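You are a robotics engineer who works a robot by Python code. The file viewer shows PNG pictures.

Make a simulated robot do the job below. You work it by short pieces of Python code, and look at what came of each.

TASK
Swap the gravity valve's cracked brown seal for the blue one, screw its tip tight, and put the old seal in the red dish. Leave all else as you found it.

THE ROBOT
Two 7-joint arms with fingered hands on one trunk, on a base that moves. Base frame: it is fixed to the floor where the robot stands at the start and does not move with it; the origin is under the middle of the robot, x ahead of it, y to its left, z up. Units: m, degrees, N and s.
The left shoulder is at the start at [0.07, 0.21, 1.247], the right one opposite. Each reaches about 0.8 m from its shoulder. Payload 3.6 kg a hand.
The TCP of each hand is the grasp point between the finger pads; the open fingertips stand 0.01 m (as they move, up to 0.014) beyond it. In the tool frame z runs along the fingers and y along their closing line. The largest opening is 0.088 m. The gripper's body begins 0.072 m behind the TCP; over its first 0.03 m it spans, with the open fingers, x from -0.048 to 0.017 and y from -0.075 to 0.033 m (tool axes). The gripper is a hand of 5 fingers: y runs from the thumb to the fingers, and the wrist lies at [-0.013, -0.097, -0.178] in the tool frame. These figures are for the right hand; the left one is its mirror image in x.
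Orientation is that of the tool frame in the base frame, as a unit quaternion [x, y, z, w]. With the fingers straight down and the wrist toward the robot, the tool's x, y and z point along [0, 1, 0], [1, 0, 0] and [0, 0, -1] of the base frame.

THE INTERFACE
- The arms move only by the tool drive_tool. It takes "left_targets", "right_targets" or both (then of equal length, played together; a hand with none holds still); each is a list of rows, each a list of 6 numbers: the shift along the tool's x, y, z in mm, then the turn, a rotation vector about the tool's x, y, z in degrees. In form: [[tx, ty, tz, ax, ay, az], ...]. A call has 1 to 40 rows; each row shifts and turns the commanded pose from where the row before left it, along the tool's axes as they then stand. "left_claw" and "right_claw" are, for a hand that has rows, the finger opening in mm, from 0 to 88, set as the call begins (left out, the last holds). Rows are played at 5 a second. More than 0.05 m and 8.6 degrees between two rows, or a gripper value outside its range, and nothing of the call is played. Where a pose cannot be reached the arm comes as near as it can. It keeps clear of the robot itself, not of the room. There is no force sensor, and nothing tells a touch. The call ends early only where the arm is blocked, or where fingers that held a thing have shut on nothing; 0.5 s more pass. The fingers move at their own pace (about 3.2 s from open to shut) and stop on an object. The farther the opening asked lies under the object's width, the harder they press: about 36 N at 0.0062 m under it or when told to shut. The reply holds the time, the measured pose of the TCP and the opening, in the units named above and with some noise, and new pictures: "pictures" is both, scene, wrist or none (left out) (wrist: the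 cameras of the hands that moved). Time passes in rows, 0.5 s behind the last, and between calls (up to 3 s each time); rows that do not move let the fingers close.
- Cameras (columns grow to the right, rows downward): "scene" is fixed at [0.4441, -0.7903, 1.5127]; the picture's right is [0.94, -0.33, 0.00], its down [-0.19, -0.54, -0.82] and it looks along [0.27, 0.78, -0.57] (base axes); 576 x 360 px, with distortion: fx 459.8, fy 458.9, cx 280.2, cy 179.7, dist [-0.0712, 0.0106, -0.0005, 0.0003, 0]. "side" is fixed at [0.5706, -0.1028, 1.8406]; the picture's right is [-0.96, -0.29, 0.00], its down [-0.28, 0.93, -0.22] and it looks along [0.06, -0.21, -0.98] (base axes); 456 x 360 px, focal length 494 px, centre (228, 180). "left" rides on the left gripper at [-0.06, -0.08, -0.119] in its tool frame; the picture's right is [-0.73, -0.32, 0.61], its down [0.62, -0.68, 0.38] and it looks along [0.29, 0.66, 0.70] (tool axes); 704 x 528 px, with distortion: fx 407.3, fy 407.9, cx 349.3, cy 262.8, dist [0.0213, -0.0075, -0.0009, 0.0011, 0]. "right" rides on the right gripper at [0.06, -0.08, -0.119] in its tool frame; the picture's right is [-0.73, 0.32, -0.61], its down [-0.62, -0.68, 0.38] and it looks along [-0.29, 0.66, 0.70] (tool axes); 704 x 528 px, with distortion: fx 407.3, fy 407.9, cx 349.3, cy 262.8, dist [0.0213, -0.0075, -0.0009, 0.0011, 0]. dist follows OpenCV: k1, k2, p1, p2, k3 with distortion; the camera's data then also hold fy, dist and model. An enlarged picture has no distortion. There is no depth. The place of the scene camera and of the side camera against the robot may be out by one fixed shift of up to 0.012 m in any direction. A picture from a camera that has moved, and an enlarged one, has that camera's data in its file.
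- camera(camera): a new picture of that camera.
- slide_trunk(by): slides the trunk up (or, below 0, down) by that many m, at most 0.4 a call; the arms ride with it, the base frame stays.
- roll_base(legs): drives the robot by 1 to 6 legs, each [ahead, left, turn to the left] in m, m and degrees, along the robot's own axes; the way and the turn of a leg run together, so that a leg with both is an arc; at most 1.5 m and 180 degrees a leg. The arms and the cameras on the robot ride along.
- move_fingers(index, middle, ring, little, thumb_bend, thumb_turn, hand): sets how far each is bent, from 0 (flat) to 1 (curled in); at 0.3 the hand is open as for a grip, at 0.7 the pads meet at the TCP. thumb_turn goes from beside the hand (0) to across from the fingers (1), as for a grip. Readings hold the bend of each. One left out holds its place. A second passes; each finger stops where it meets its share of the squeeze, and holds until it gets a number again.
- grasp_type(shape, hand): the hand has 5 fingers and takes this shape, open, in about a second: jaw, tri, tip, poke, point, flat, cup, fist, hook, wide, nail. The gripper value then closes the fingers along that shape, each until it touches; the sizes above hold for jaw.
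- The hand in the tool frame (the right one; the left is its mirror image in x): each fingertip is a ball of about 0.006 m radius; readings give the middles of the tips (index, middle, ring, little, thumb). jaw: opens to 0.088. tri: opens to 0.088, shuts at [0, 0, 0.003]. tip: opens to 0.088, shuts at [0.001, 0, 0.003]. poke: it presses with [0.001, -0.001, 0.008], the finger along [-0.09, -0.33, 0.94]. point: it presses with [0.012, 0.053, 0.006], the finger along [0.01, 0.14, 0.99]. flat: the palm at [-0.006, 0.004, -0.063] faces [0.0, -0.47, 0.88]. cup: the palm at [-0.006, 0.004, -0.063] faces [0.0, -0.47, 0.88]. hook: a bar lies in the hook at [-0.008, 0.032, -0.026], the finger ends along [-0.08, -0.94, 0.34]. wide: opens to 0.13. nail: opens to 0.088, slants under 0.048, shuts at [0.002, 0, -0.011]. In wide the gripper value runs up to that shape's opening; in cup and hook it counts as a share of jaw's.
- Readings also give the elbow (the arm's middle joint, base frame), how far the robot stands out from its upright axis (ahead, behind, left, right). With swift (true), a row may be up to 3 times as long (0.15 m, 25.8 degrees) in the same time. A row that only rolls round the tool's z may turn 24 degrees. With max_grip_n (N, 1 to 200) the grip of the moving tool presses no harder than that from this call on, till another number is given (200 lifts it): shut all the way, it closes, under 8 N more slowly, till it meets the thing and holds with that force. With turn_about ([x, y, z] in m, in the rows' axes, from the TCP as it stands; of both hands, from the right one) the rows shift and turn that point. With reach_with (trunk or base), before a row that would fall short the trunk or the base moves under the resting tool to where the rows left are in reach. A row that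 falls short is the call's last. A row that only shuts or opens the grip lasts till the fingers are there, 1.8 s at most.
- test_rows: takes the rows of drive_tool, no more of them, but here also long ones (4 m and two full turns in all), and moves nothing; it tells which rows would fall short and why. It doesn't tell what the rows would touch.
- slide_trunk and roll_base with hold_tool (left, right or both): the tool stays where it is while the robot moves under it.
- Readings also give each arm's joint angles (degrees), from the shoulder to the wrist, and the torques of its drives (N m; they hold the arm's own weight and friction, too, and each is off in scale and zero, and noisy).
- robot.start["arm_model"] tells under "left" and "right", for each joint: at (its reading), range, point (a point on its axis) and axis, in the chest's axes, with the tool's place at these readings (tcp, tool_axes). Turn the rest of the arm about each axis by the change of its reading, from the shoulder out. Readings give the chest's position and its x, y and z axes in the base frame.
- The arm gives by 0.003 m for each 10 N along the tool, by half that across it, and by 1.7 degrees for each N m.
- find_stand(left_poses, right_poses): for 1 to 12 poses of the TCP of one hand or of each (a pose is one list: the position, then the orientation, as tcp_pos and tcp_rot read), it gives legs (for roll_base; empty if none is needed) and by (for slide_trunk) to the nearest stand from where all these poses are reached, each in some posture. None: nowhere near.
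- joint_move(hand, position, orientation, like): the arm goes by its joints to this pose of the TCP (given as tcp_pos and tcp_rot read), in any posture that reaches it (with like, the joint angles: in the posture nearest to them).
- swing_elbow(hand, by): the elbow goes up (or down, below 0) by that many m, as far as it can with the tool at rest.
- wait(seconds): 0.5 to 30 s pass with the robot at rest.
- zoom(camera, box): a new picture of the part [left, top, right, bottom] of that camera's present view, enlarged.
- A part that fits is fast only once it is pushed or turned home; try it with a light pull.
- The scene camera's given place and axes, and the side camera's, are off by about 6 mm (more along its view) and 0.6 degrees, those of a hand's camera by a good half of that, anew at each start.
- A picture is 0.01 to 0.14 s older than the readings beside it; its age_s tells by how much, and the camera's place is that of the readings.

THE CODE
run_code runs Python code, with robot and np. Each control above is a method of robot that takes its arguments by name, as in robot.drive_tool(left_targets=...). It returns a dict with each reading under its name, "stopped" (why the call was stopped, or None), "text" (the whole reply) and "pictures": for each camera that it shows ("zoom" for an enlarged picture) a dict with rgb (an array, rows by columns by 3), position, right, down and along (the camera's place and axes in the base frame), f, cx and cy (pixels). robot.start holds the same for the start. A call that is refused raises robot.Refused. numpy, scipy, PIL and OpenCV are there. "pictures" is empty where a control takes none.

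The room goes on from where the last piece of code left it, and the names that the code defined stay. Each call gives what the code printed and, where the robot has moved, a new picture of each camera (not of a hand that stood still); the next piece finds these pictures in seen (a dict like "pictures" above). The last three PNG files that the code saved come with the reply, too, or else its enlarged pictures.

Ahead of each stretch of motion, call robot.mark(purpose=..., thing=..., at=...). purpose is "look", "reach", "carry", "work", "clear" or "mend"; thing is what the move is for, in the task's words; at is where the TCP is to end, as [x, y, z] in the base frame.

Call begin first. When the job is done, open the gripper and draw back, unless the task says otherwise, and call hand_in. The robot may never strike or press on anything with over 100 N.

Request:
begin()

```text
The code runs in /workdir/runs/start0.
time: 0.0
left_tcp_pos: [0.4112, -0.0108, 1.2146]
left_tcp_rot: [0.707, 0.708, 0.0, 0.0]
left_opening: 0.0879
left_shape: jaw
left_bend: [0.3, 0.3, 0.3, 0.3, 0.3, 0.97]
left_fingertips: [[-0.0054, 0.0486, 0.0024], [0.0087, 0.0505, 0.0029], [0.0234, 0.0499, 0.0001], [0.0362, 0.0483, -0.0152], [0.0003, -0.0509, 0.0005]]
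left_joint angles: [137.8, 19.2, -105.9, 119.9, 92.8, -74.3, 99.0]
left_joint torques: [10.75, 1.49, 3.67, -2.78, -0.37, -0.24, 0.08]
left_elbow: [0.2775, 0.284, 1.4632]
right_tcp_pos: [0.4264, -0.3762, 1.1328]
right_tcp_rot: [0.707, 0.707, -0.001, -0.002]
right_opening: 0.0878
right_shape: jaw
right_bend: [0.3, 0.3, 0.3, 0.3, 0.3, 0.97]
right_fingertips: [[0.0048, 0.0483, 0.0016], [-0.0093, 0.0499, 0.0028], [-0.0233, 0.0497, 0.0002], [-0.0361, 0.0482, -0.0154], [-0.0001, -0.0503, 0.0006]]
right_joint angles: [28.7, 104.4, -23.4, 127.1, -97.9, 56.1, -142.5]
right_joint torques: [4.17, 9.15, 5.73, -2.8, -0.24, -0.48, -0.06]
right_elbow: [0.0619, -0.5107, 1.3147]
trunk travel left (down, up): [-0.783, 0.157]
robot x, y, heading: [0.004, -0.0017, 0.4]
stands out: [0.491, 0.267, 0.346, 0.584]
chest position: [0.0022, -0.0006, 1.247]
chest axes: [[1.0, 0.0, -0.0019], [0.0, 1.0, 0.0014], [0.0019, -0.0014, 1.0]]
at 0 s; pictures: scene, right, left, side
```

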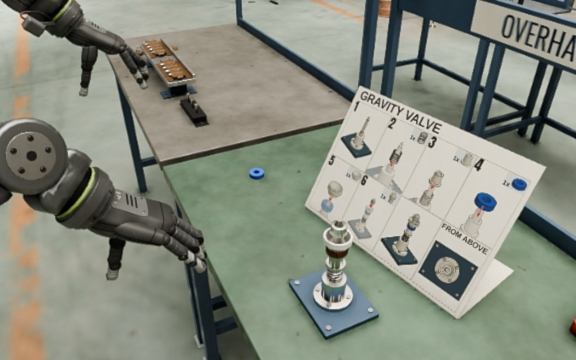

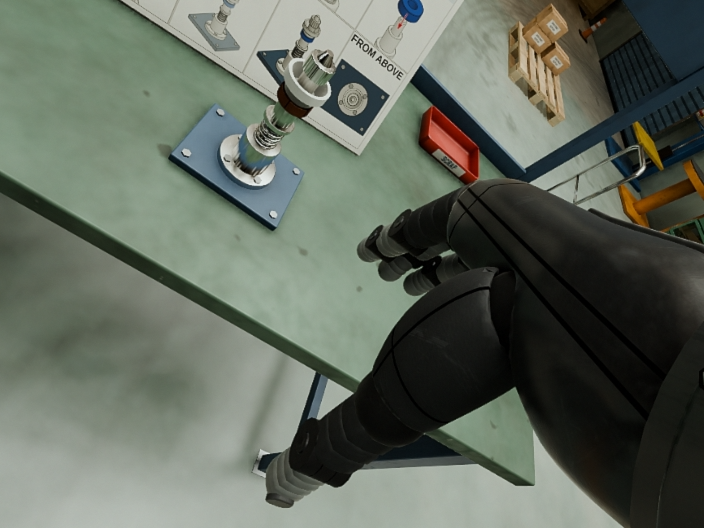

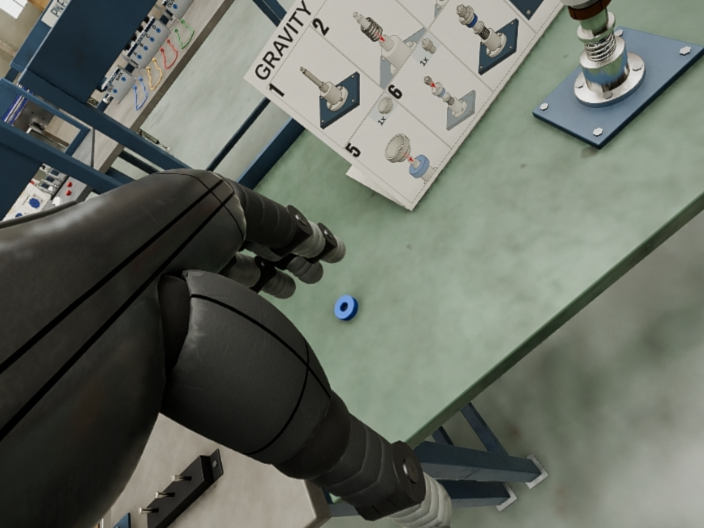

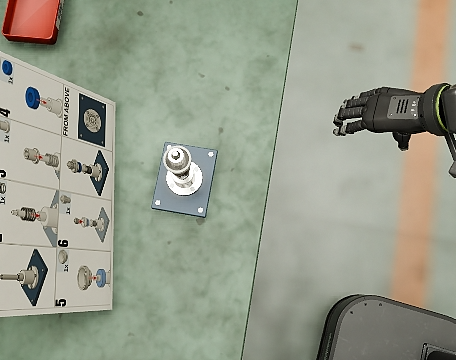

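```python
from PIL import Image
import json
def save(p,name,scale=1):
    im=Image.fromarray(p['rgb'])
    if scale!=1: im=im.resize((int(im.width*scale),int(im.height*scale)),Image.LANCZOS)
    im.save(name)
print(robot.start.keys())
print(robot.start['arm_model'])
z1=robot.zoom(camera='scene',box=[300,80,550,320])
z2=robot.zoom(camera='scene',box=[280,210,390,345])
z3=robot.zoom(camera='right',box=[230,30,370,190])
for z in (z1,z2,z3):
    p=z['pictures']['zoom']; print({k:(v if k!='rgb' else v.shape) for k,v in p.items()})
```

```text
dict_keys(['stopped', 'text', 'time', 'left_tcp_pos', 'left_tcp_rot', 'left_opening', 'left_shape', 'left_bend', 'left_fingertips', 'left_joint angles', 'left_joint torques', 'left_elbow', 'right_tcp_pos', 'right_tcp_rot', 'right_opening', 'right_shape', 'right_bend', 'right_fingertips', 'right_joint angles', 'right_joint torques', 'right_elbow', 'trunk travel left (down, up)', 'robot x, y, heading', 'stands out', 'chest position', 'chest axes', 'pictures', 'arm_model'])
{'left': {'at': [137.8, 19.19, -105.9, 119.92, 92.84, -74.34, 98.99], 'range': [[-66.0, 170.0], [-23.0, 147.0], [-147.0, 147.0], [2.0, 144.0], [-164.0, 164.0], [-81.0, 81.0], [-172.0, 172.0]], 'point': [[0.0677, 0.1441, 0.0001], [0.0677, 0.212, 0.0], [0.1259, 0.2424, 0.0644], [0.2739, 0.2867, 0.2164], [0.3001, 0.1932, 0.2064], [0.3088, 0.0047, 0.1462], [0.342, 0.0047, 0.1024]], 'axis': [[0.0, -1.0, 0.0014], [-0.7421, 0.0009, 0.6703], [-0.6331, -0.3296, -0.7004], [0.6533, 0.2578, -0.7118], [-0.0441, 0.9516, 0.3042], [-0.7872, 0.1543, -0.597], [-0.6041, 0.001, 0.7969]], 'slides': [False, False, False, False, False, False, False], 'tcp': [0.4062, -0.0081, -0.0313], 'tool_axes': [[-0.001, 1.0, -0.002], [1.0, 0.001, 0.0029], [0.0029, -0.002, -1.0]]}, 'right': {'at': [28.68,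 104.44, -23.36, 127.12, -97.85, 56.07, -142.46], 'range': [[-66.0, 170.0], [-23.0, 147.0], [-147.0, 147.0], [2.0, 144.0], [-164.0, 164.0], [-81.0, 81.0], [-172.0, 172.0]], 'point': [[0.0677, -0.1406, 0.0005], [0.0677, -0.2086, 0.0006], [0.0566, -0.2976, 0.0208], [0.0596, -0.5084, 0.0711], [0.1545, -0.4855, 0.0736], [0.3251, -0.3854, 0.064], [0.3583, -0.3855, 0.0201]], 'axis': [[0.0, -1.0, 0.0014], [-0.8764, -0.0007, -0.4816], [-0.1201, -0.9681, 0.2199], [-0.0807, 0.2303, 0.9698], [0.8615, 0.5055, -0.0484], [-0.4856, 0.7923, -0.3694], [0.604, -0.0014, -0.797]], 'slides': [False, False, False, False, False, False, False], 'tcp': [0.4225, -0.3731, -0.1136], 'tool_axes': [[0.0, 1.0, -0.0018], [1.0, 0.0, 0.0027], [0.0027, -0.0018, -1.0]]}}
{'position': array([ 0.4441, -0.7903,  1.5127]), 'right': array([ 0.9447, -0.328 ,  0.    ]), 'down': array([-0.1862, -0.5362, -0.8233]), 'along': array([ 0.27  ,  0.7778, -0.5676]), 'f': 665.0, 'cx': 128.5, 'cy': 148.3, 'age_s': 0.024, 'rgb': (358, 576, 3)}
{'position': array([ 0.4441, -0.7903,  1.5127]), 'right': array([ 0.9447, -0.328 ,  0.    ]), 'down': array([-0.1862, -0.5362, -0.8233]), 'along': array([ 0.27  ,  0.7778, -0.5676]), 'f': 1198.0, 'cx': 143.3, 'cy': -79.4, 'age_s': 0.024, 'rgb': (358, 576, 3)}
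{'position': array([ 0.3473, -0.317 ,  1.2494]), 'right': array([ 0.3237, -0.7267,  0.6058]), 'down': array([-0.6816, -0.6232, -0.3835]), 'along': array([ 0.6562, -0.2888, -0.6971]), 'f': 1351.0, 'cx': 515.3, 'cy': 765.3, 'age_s': 0.023, 'rgb': (525, 704, 3)}
at 0 s; pictures: 002_zoom.png, 003_zoom.png, 004_zoom.png
```

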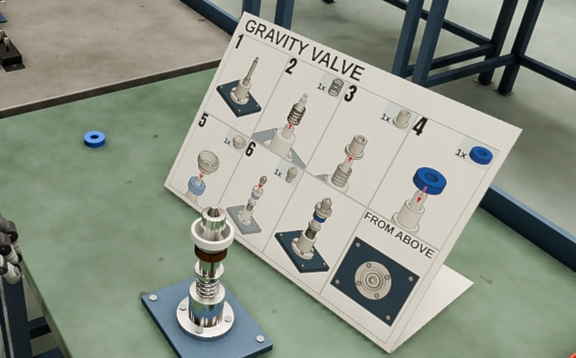

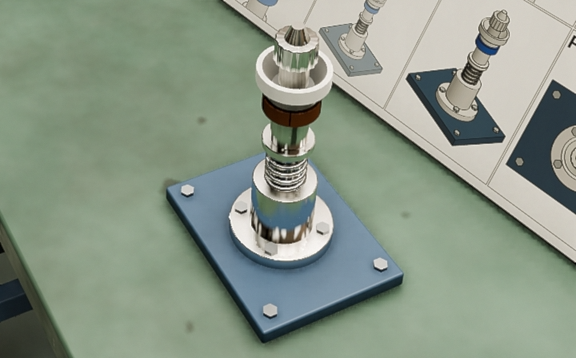

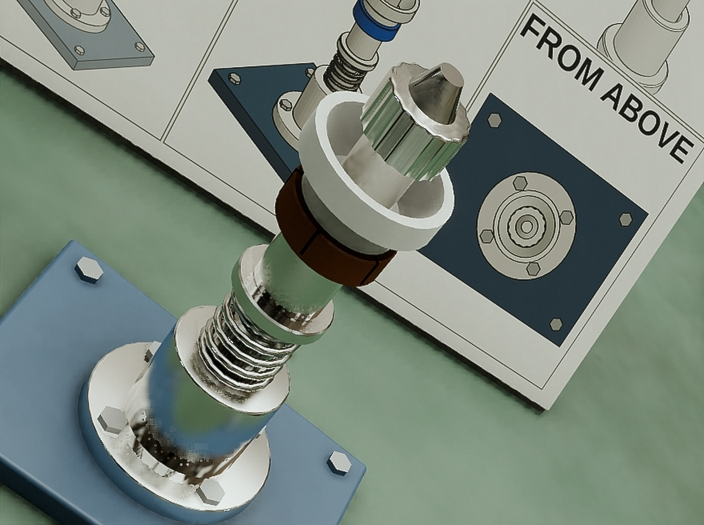

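```python
def Z(cam,box):
    return robot.zoom(camera=cam,box=box)['pictures']['zoom']
a=Z('scene',[335,95,445,185]); b=Z('scene',[420,135,540,235]); c=Z('scene',[305,155,435,275])
save(a,'a.png',2);save(b,'b.png',2);save(c,'c.png',2)
```

```text
at 0 s; pictures: a.png, b.png, c.png
```

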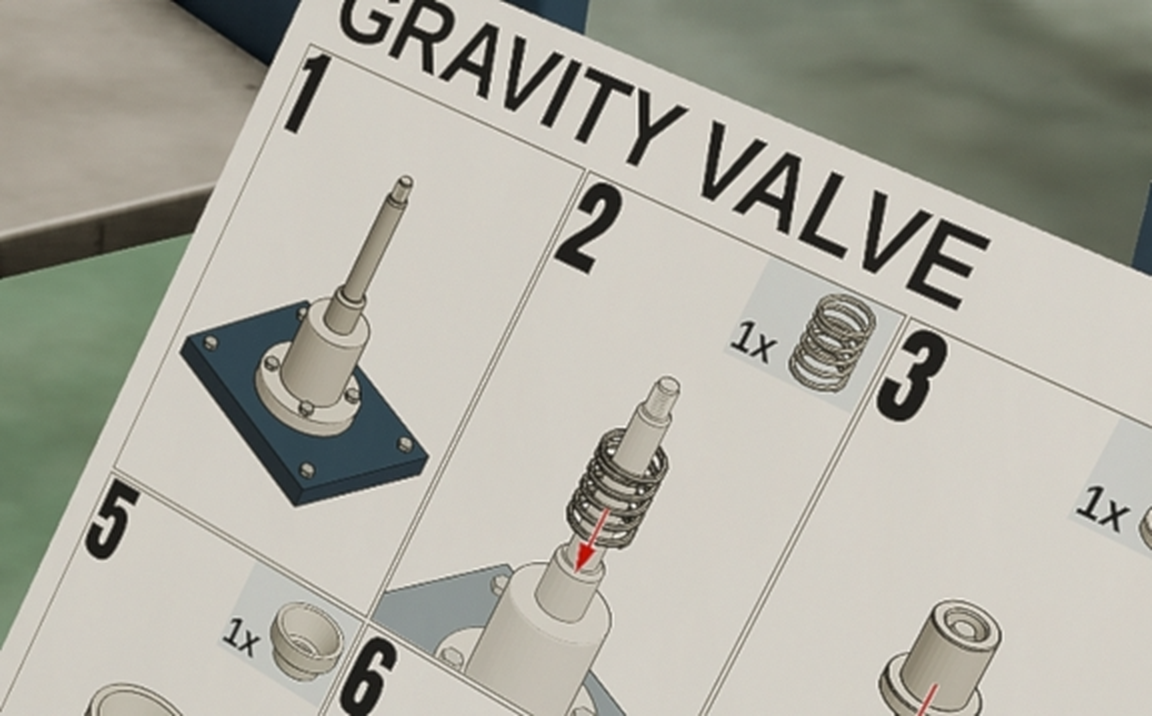

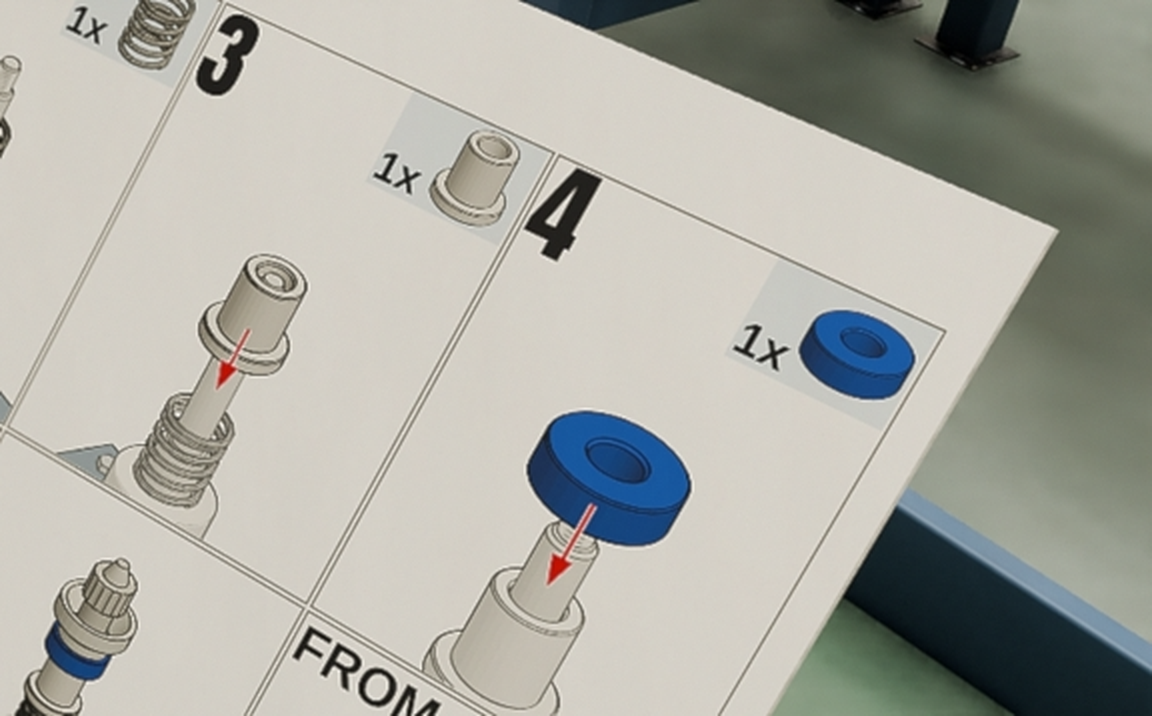

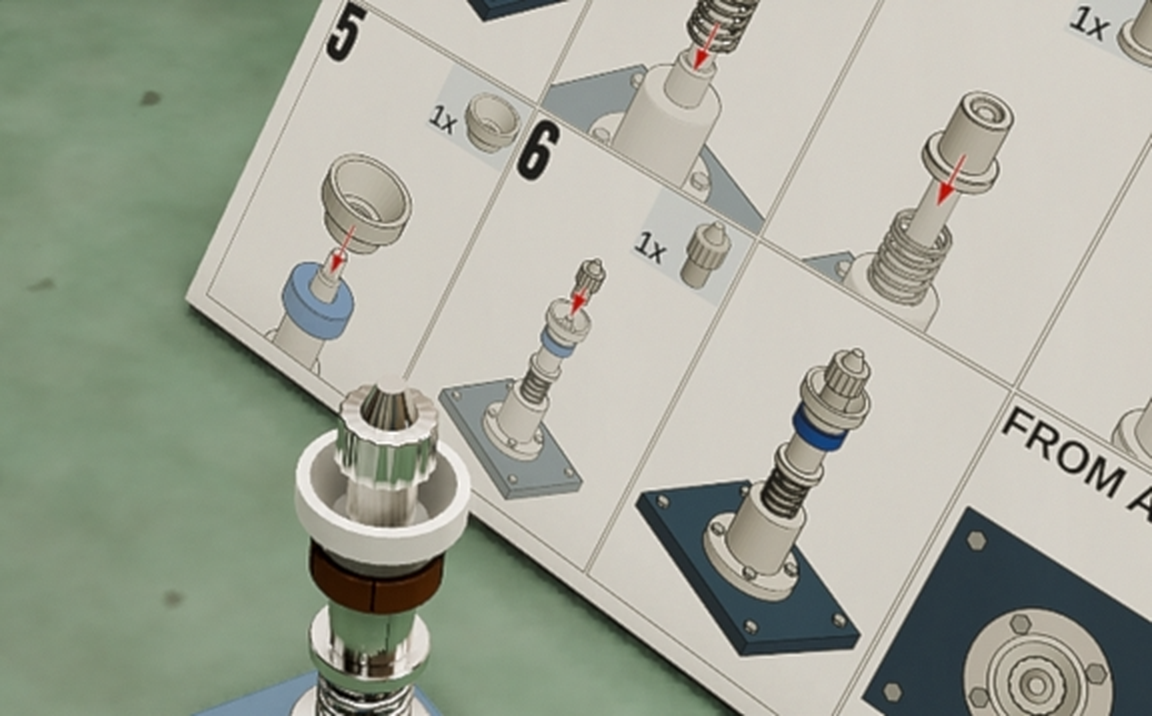

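```python
def info(p): print({k:(np.round(v,4).tolist() if k not in('rgb','model') else (v.shape if k=='rgb' else v)) for k,v in p.items()})
for k,p in robot.start['pictures'].items(): print(k); info(p)
vs=Z('scene',[300,215,380,285]); vr=Z('right',[255,40,355,130]); vt=Z('side',[145,135,225,220])
for p in (vs,vr,vt): info(p)
save(vs,'a.png',2);save(vr,'b.png',2);save(vt,'c.png',2)
```

```text
scene
{'position': [0.4441, -0.7903, 1.5127], 'right': [0.9447, -0.328, 0.0], 'down': [-0.1862, -0.5362, -0.8233], 'along': [0.27, 0.7778, -0.5676], 'f': 459.8, 'cx': 280.2, 'cy': 179.7, 'fy': 458.9, 'dist': [-0.0712, 0.0106, -0.0005, 0.0003, 0.0], 'model': 'radial', 'age_s': 0.024, 'rgb': (360, 576, 3)}
right
{'position': [0.3473, -0.317, 1.2494], 'right': [0.3237, -0.7267, 0.6058], 'down': [-0.6816, -0.6232, -0.3835], 'along': [0.6562, -0.2888, -0.6971], 'f': 407.3, 'cx': 349.3, 'cy': 262.8, 'fy': 407.9, 'dist': [0.0213, -0.0075, -0.0009, 0.0011, 0.0], 'model': 'radial', 'age_s': 0.023, 'rgb': (528, 704, 3)}
left
{'position': [0.3336, -0.0711, 1.3336], 'right': [-0.3228, -0.7259, -0.6073], 'down': [-0.6826, 0.623, -0.382], 'along': [0.6556, 0.2912, -0.6967], 'f': 407.3, 'cx': 349.3, 'cy': 262.8, 'fy': 407.9, 'dist': [0.0213, -0.0075, -0.0009, 0.0011, 0.0], 'model': 'radial', 'age_s': 0.049, 'rgb': (528, 704, 3)}
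side
{'position': [0.5706, -0.1028, 1.8406], 'right': [-0.9582, -0.2861, 0.0], 'down': [-0.279, 0.9343, -0.2219], 'along': [0.0635, -0.2126, -0.9751], 'f': 494.5, 'cx': 228.0, 'cy': 180.0, 'age_s': 0.033, 'rgb': (360, 456, 3)}
{'position': [0.4441, -0.7903, 1.5127], 'right': [0.9447, -0.328, 0.0], 'down': [-0.1862, -0.5362, -0.8233], 'along': [0.27, 0.7778, -0.5676], 'f': 2324.9, 'cx': -16.4, 'cy': -179.1, 'age_s': 0.024, 'rgb': (358, 576, 3)}
{'position': [0.3473, -0.317, 1.2494], 'right': [0.3237, -0.7267, 0.6058], 'down': [-0.6816, -0.6232, -0.3835], 'along': [0.6562, -0.2888, -0.6971], 'f': 2407.7, 'cx': 613.1, 'cy': 1305.9, 'age_s': 0.023, 'rgb': (525, 704, 3)}
{'position': [0.5706, -0.1028, 1.8406], 'right': [-0.9582, -0.2861, 0.0], 'down': [-0.279, 0.9343, -0.2219], 'along': [0.0635, -0.2126, -0.9751], 'f': 2094.5, 'cx': 410.1, 'cy': 190.6, 'age_s': 0.033, 'rgb': (360, 456, 3)}
at 0 s; pictures: a.png, b.png, c.png
```

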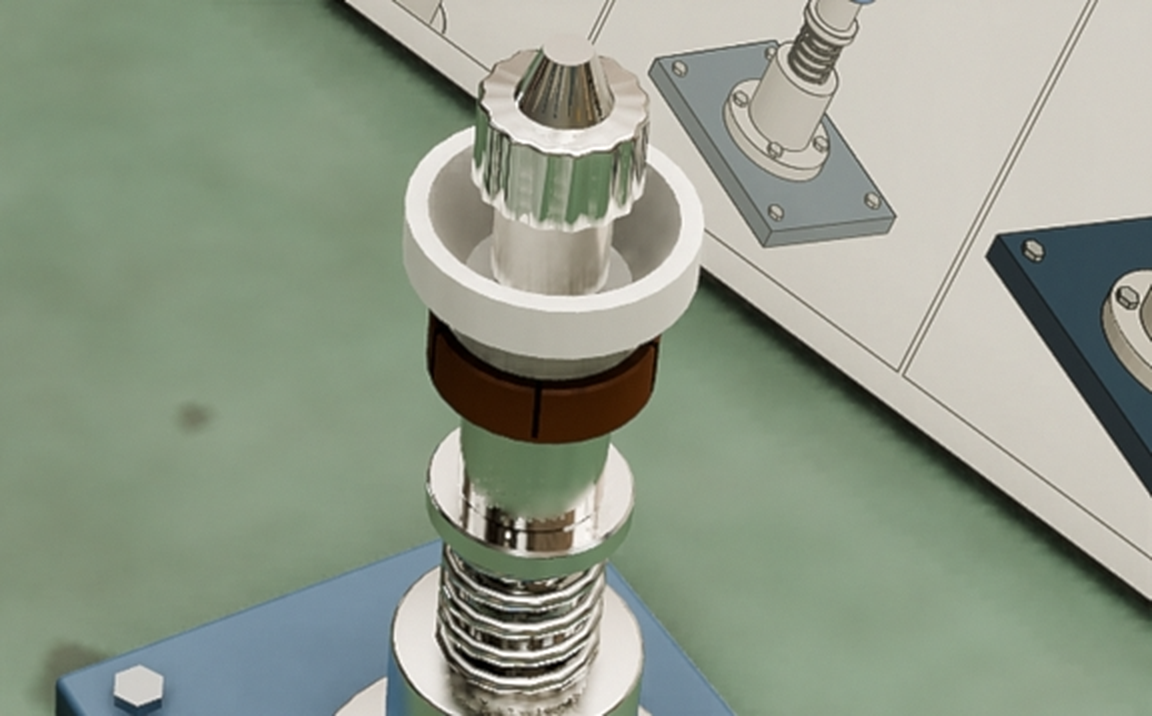

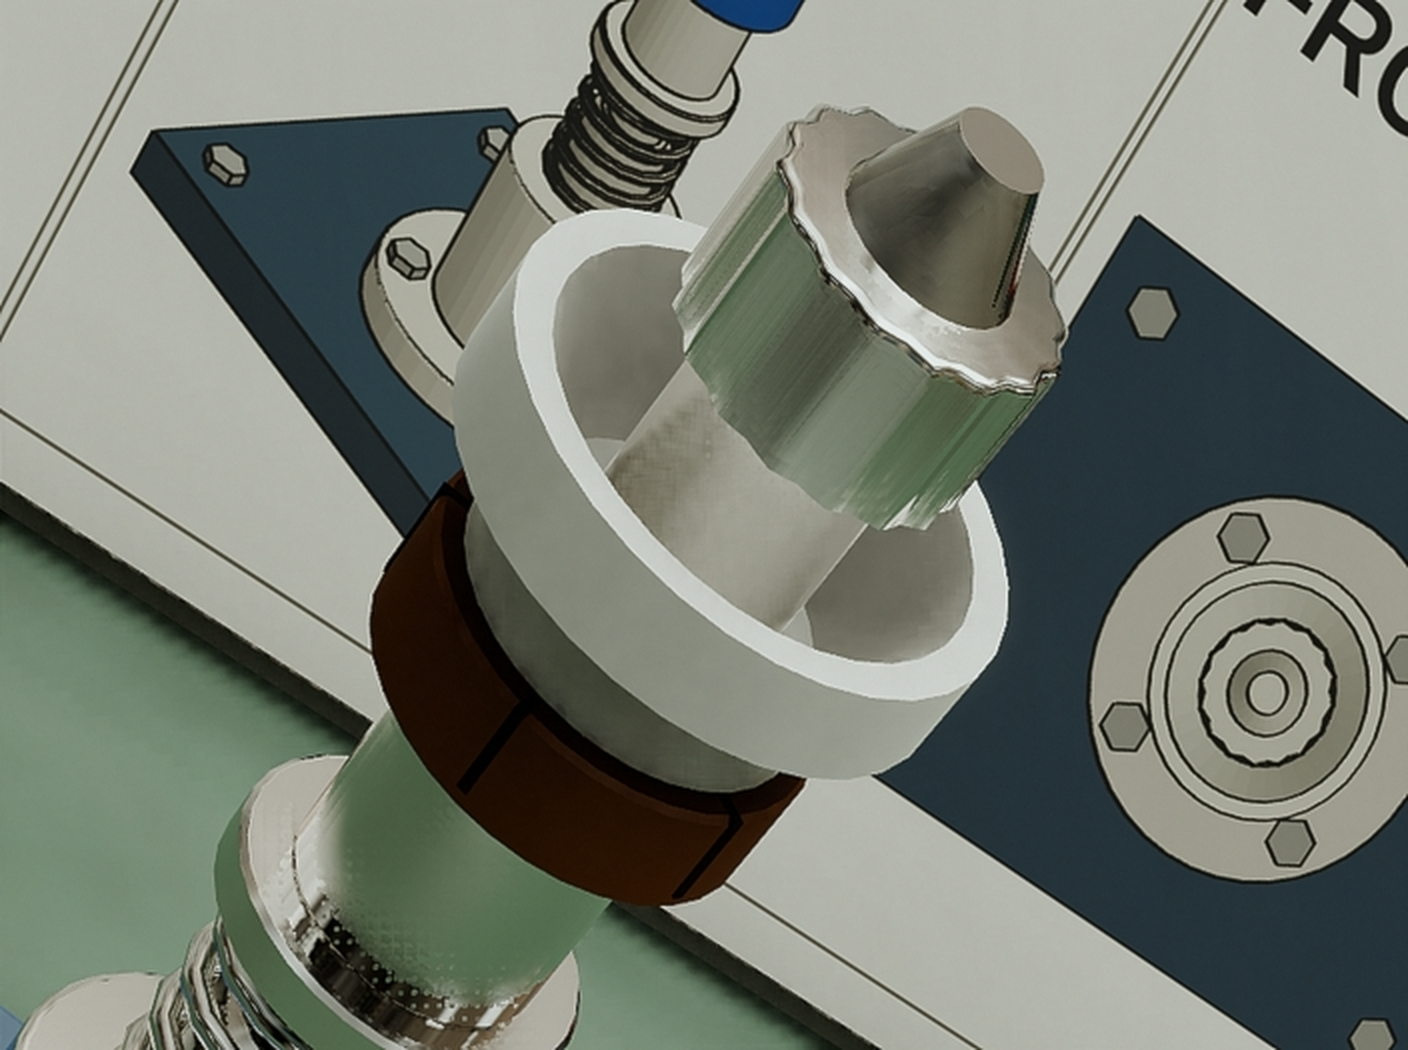

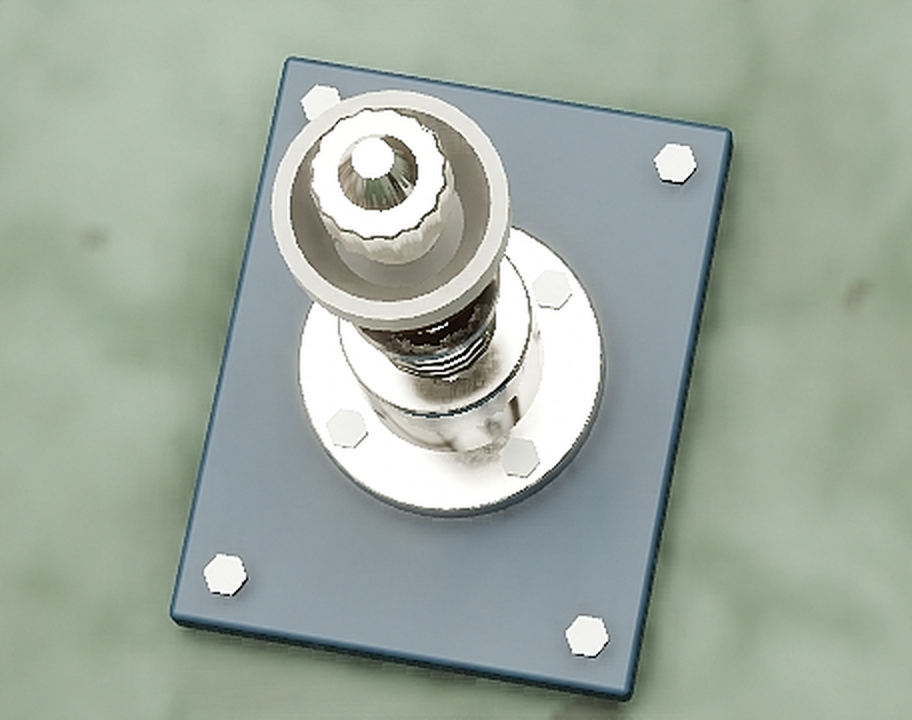

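```python
import cv2
from scipy.spatial.transform import Rotation as Rot
from scipy.optimize import least_squares
def ray(p,u,v):
    if 'dist' in p and p.get('dist') is not None:
        K=np.array([[p['f'],0,p['cx']],[0,p.get('fy',p['f']),p['cy']],[0,0,1]])
        x,y=cv2.undistortPoints(np.array([[[u,v]]],float),K,np.array(p['dist'],float))[0,0]
    else:
        x,y=(u-p['cx'])/p['f'],(v-p['cy'])/p['f']
    d=np.array(p['right'])*x+np.array(p['down'])*y+np.array(p['along'])
    return np.array(p['position'],float),d/np.linalg.norm(d)
def proj(p,X):
    X=np.atleast_2d(X)-np.array(p['position'])
    x=X@np.array(p['right']);y=X@np.array(p['down']);z=X@np.array(p['along'])
    x=x/z;y=y/z
    if p.get('dist') is not None:
        k1,k2,p1,p2,k3=p['dist'];r2=x*x+y*y;c=1+k1*r2+k2*r2**2+k3*r2**3
        x,y=x*c+2*p1*x*y+p2*(r2+2*x*x),y*c+p1*(r2+2*y*y)+2*p2*x*y
    return np.c_[p['cx']+p['f']*x,p['cy']+p.get('fy',p['f'])*y]
def tri(rays):
    A=np.zeros((3,3));b=np.zeros(3)
    for o,d in rays:
        M=np.eye(3)-np.outer(d,d);A+=M;b+=M@o
    X=np.linalg.solve(A,b)
    return X,[np.round(1000*(np.eye(3)-np.outer(d,d))@(o-X),1) for o,d in rays]
def onz(r,z):
    o,d=r;return o+d*(z-o[2])/d[2]
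np.set_printoptions(suppress=True,precision=4,linewidth=150)
print(tri([ray(vs,568/2,48/2),ray(vr,1002/2,150/2),ray(vt,372/2,157/2)]))
vl=Z('left',[520,0,704,150]); bl=Z('left',[305,275,385,340]); bs=Z('scene',[227,150,287,200])
save(vl,'a.png',2);save(bl,'b.png',2);save(bs,'c.png',2)
for p in (vl,bl,bs): info(p)
```

```text
(array([ 0.7174, -0.2929,  1.051 ]), [array([-1.7,  0.3, -0.6]), array([ 0.2, -0.3,  0.3]), array([ 1.5, -0. ,  0.3])])
{'position': [0.3336, -0.0711, 1.3336], 'right': [-0.3228, -0.7259, -0.6073], 'down': [-0.6826, 0.623, -0.382], 'along': [0.6556, 0.2912, -0.6967], 'f': 1440.2, 'cx': -555.1, 'cy': 916.1, 'age_s': 0.049, 'rgb': (525, 704, 3)}
{'position': [0.3336, -0.0711, 1.3336], 'right': [-0.3228, -0.7259, -0.6073], 'down': [-0.6826, 0.623, -0.382], 'along': [0.6556, 0.2912, -0.6967], 'f': 3297.4, 'cx': 386.9, 'cy': -99.1, 'age_s': 0.049, 'rgb': (525, 704, 3)}
{'position': [0.4441, -0.7903, 1.5127], 'right': [0.9447, -0.328, 0.0], 'down': [-0.1862, -0.5362, -0.8233], 'along': [0.27, 0.7778, -0.5676], 'f': 3284.2, 'cx': 453.9, 'cy': 212.9, 'age_s': 0.024, 'rgb': (358, 576, 3)}
at 0 s; pictures: a.png, b.png, c.png
```

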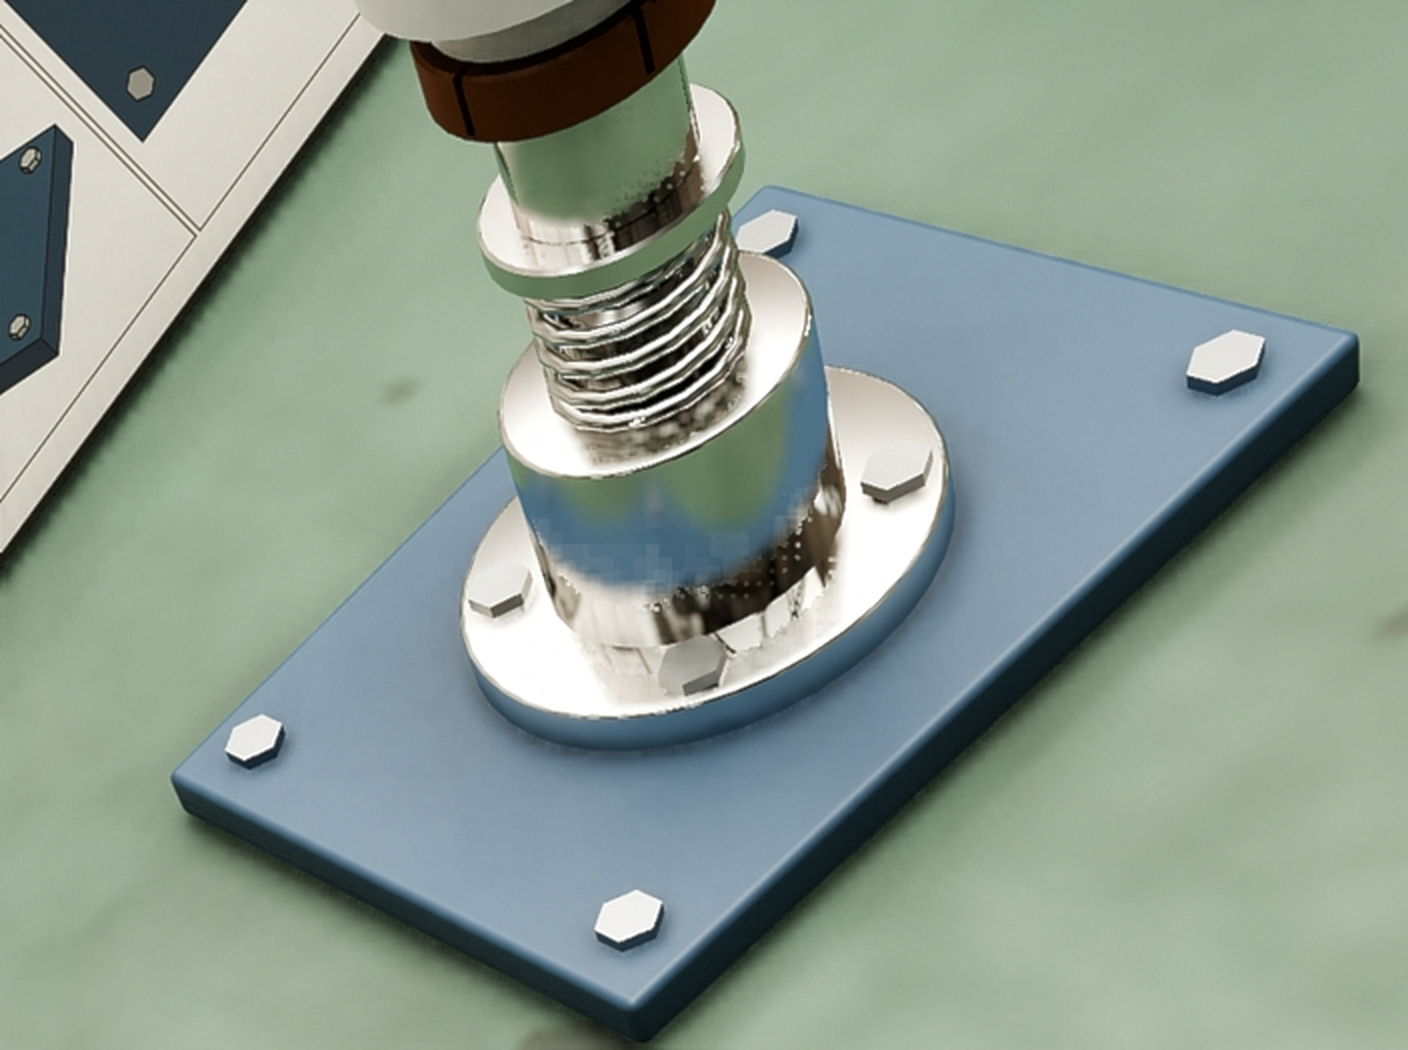

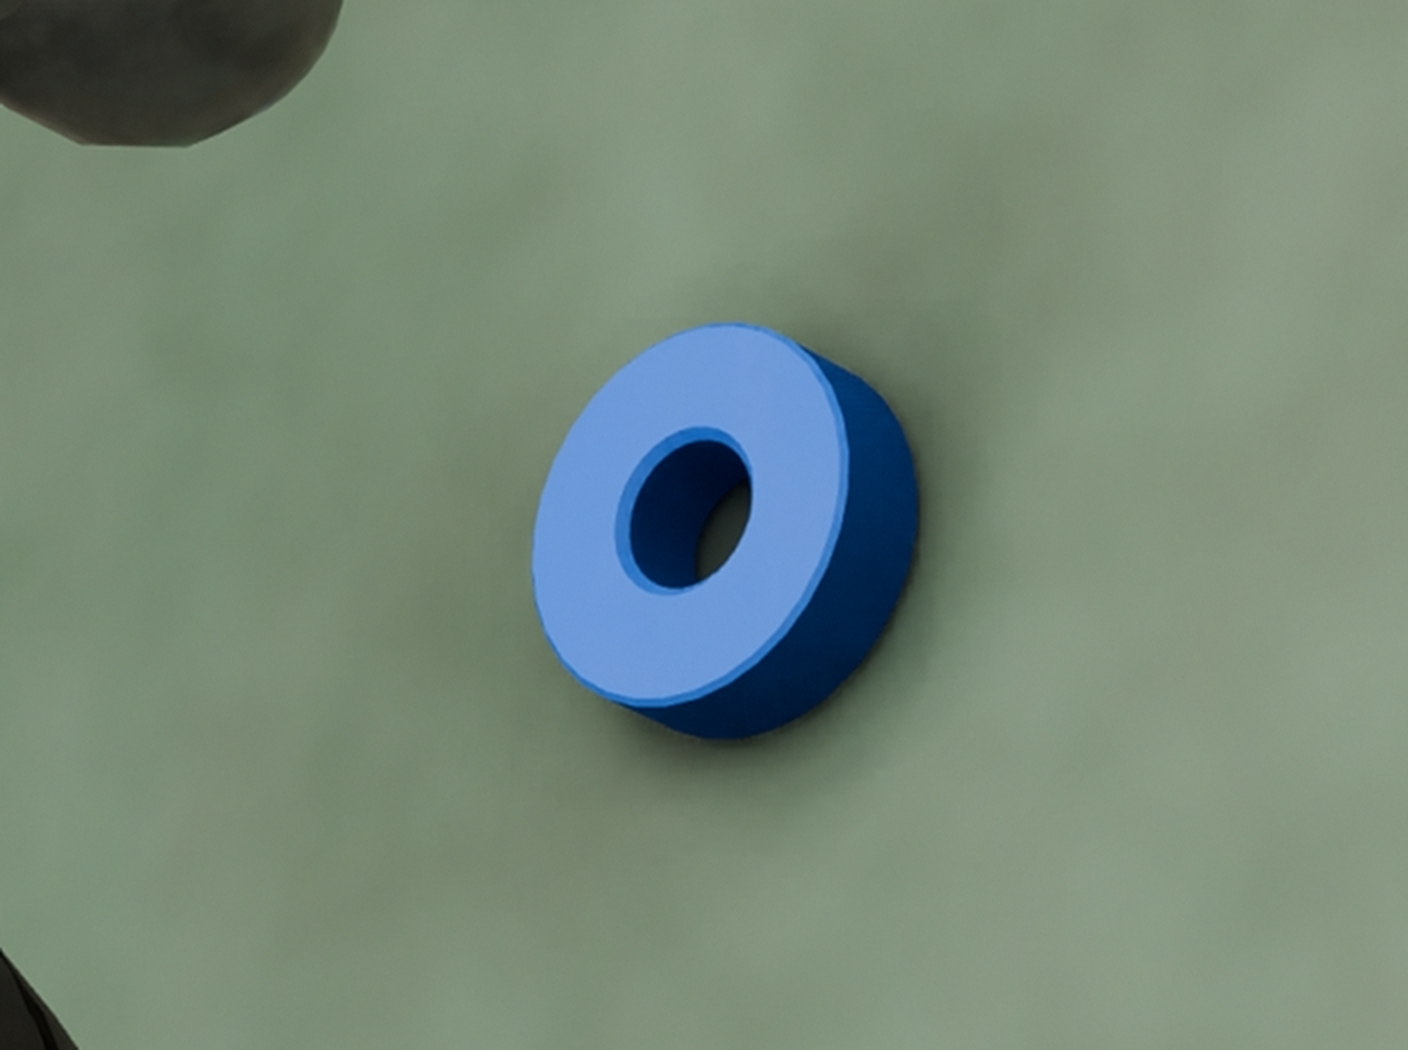

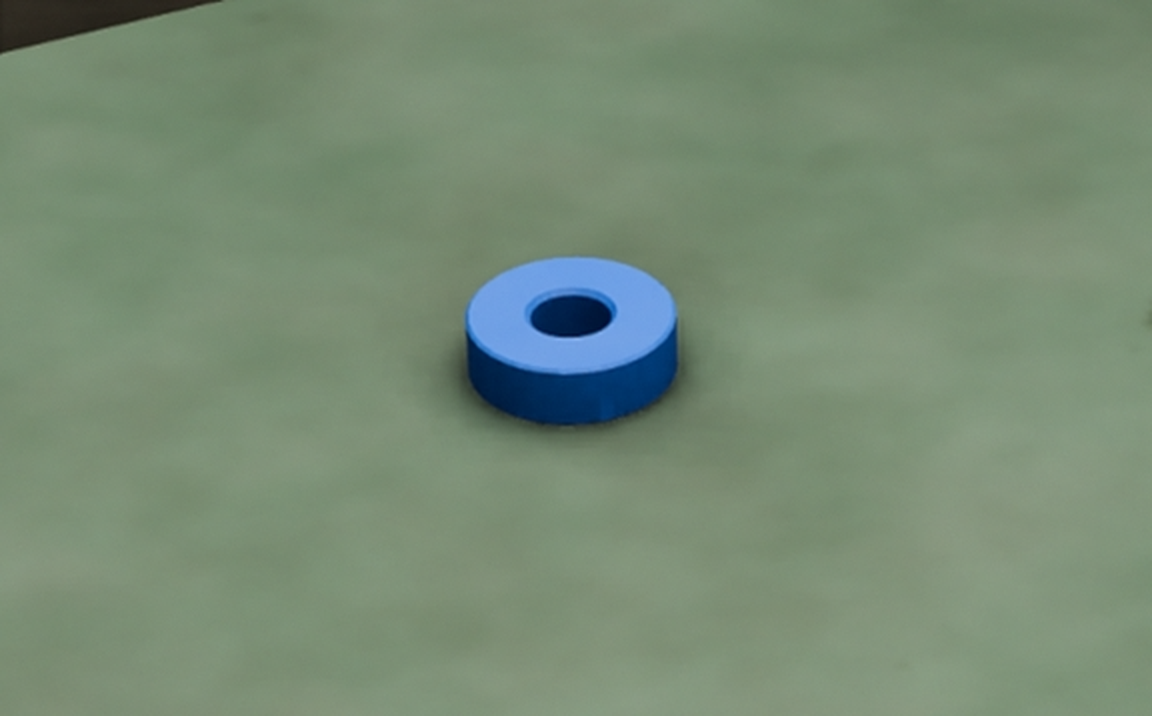

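```python
pr=Z('right',[160,90,320,240]); ps=Z('scene',[280,262,390,345]); dr=Z('right',[400,90,510,200]); dt=Z('side',[0,0,80,60])
save(pr,'a.png',2);save(dr,'b.png',2);save(dt,'c.png',2)
p2=z2['pictures']['zoom'];p3=z3['pictures']['zoom']
print('A',tri([ray(vl,255/2,737/2),ray(vt,225/2,574/2),ray(p3,89,268)]))
print('B',tri([ray(vl,629/2,915/2),ray(vt,587/2,636/2),ray(p2,187,189)]))
print('C',tri([ray(vl,1226/2,356/2),ray(vt,675/2,163/2),ray(p2,270,310)]))
print('D',tri([ray(p3,340,461),ray(vt,321/2,103/2),ray(p2,380,263)]))
print('blue',tri([ray(bl,685/2,511/2),ray(bs,571/2,313/2)]))
```

```text
A (array([ 0.7545, -0.2306,  0.8708]), [array([-0.4, -0.4, -0.2]), array([ 0. ,  0.8, -0.1]), array([ 0.4, -0.4,  0.3])])
B (array([ 0.6678, -0.2402,  0.8712]), [array([-1. , -0.7, -0.4]), array([0.7, 0.3, 0. ]), array([0.3, 0.4, 0.4])])
C (array([ 0.6806, -0.3559,  0.8732]), [array([-1.9, -1.4, -0.6]), array([1.7, 0.7, 0. ]), array([0.2, 0.7, 0.6])])
D (array([ 0.7667, -0.3454,  0.8733]), [array([-0.3, -1.2, -0.2]), array([1.5, 0.3, 0.2]), array([-1.3,  0.9, -0. ])])
blue (array([0.7139, 0.1679, 0.8557]), [array([2.1, 0.9, 2.2]), array([-2.1, -0.9, -2.2])])
at 0 s; pictures: a.png, b.png, c.png
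```

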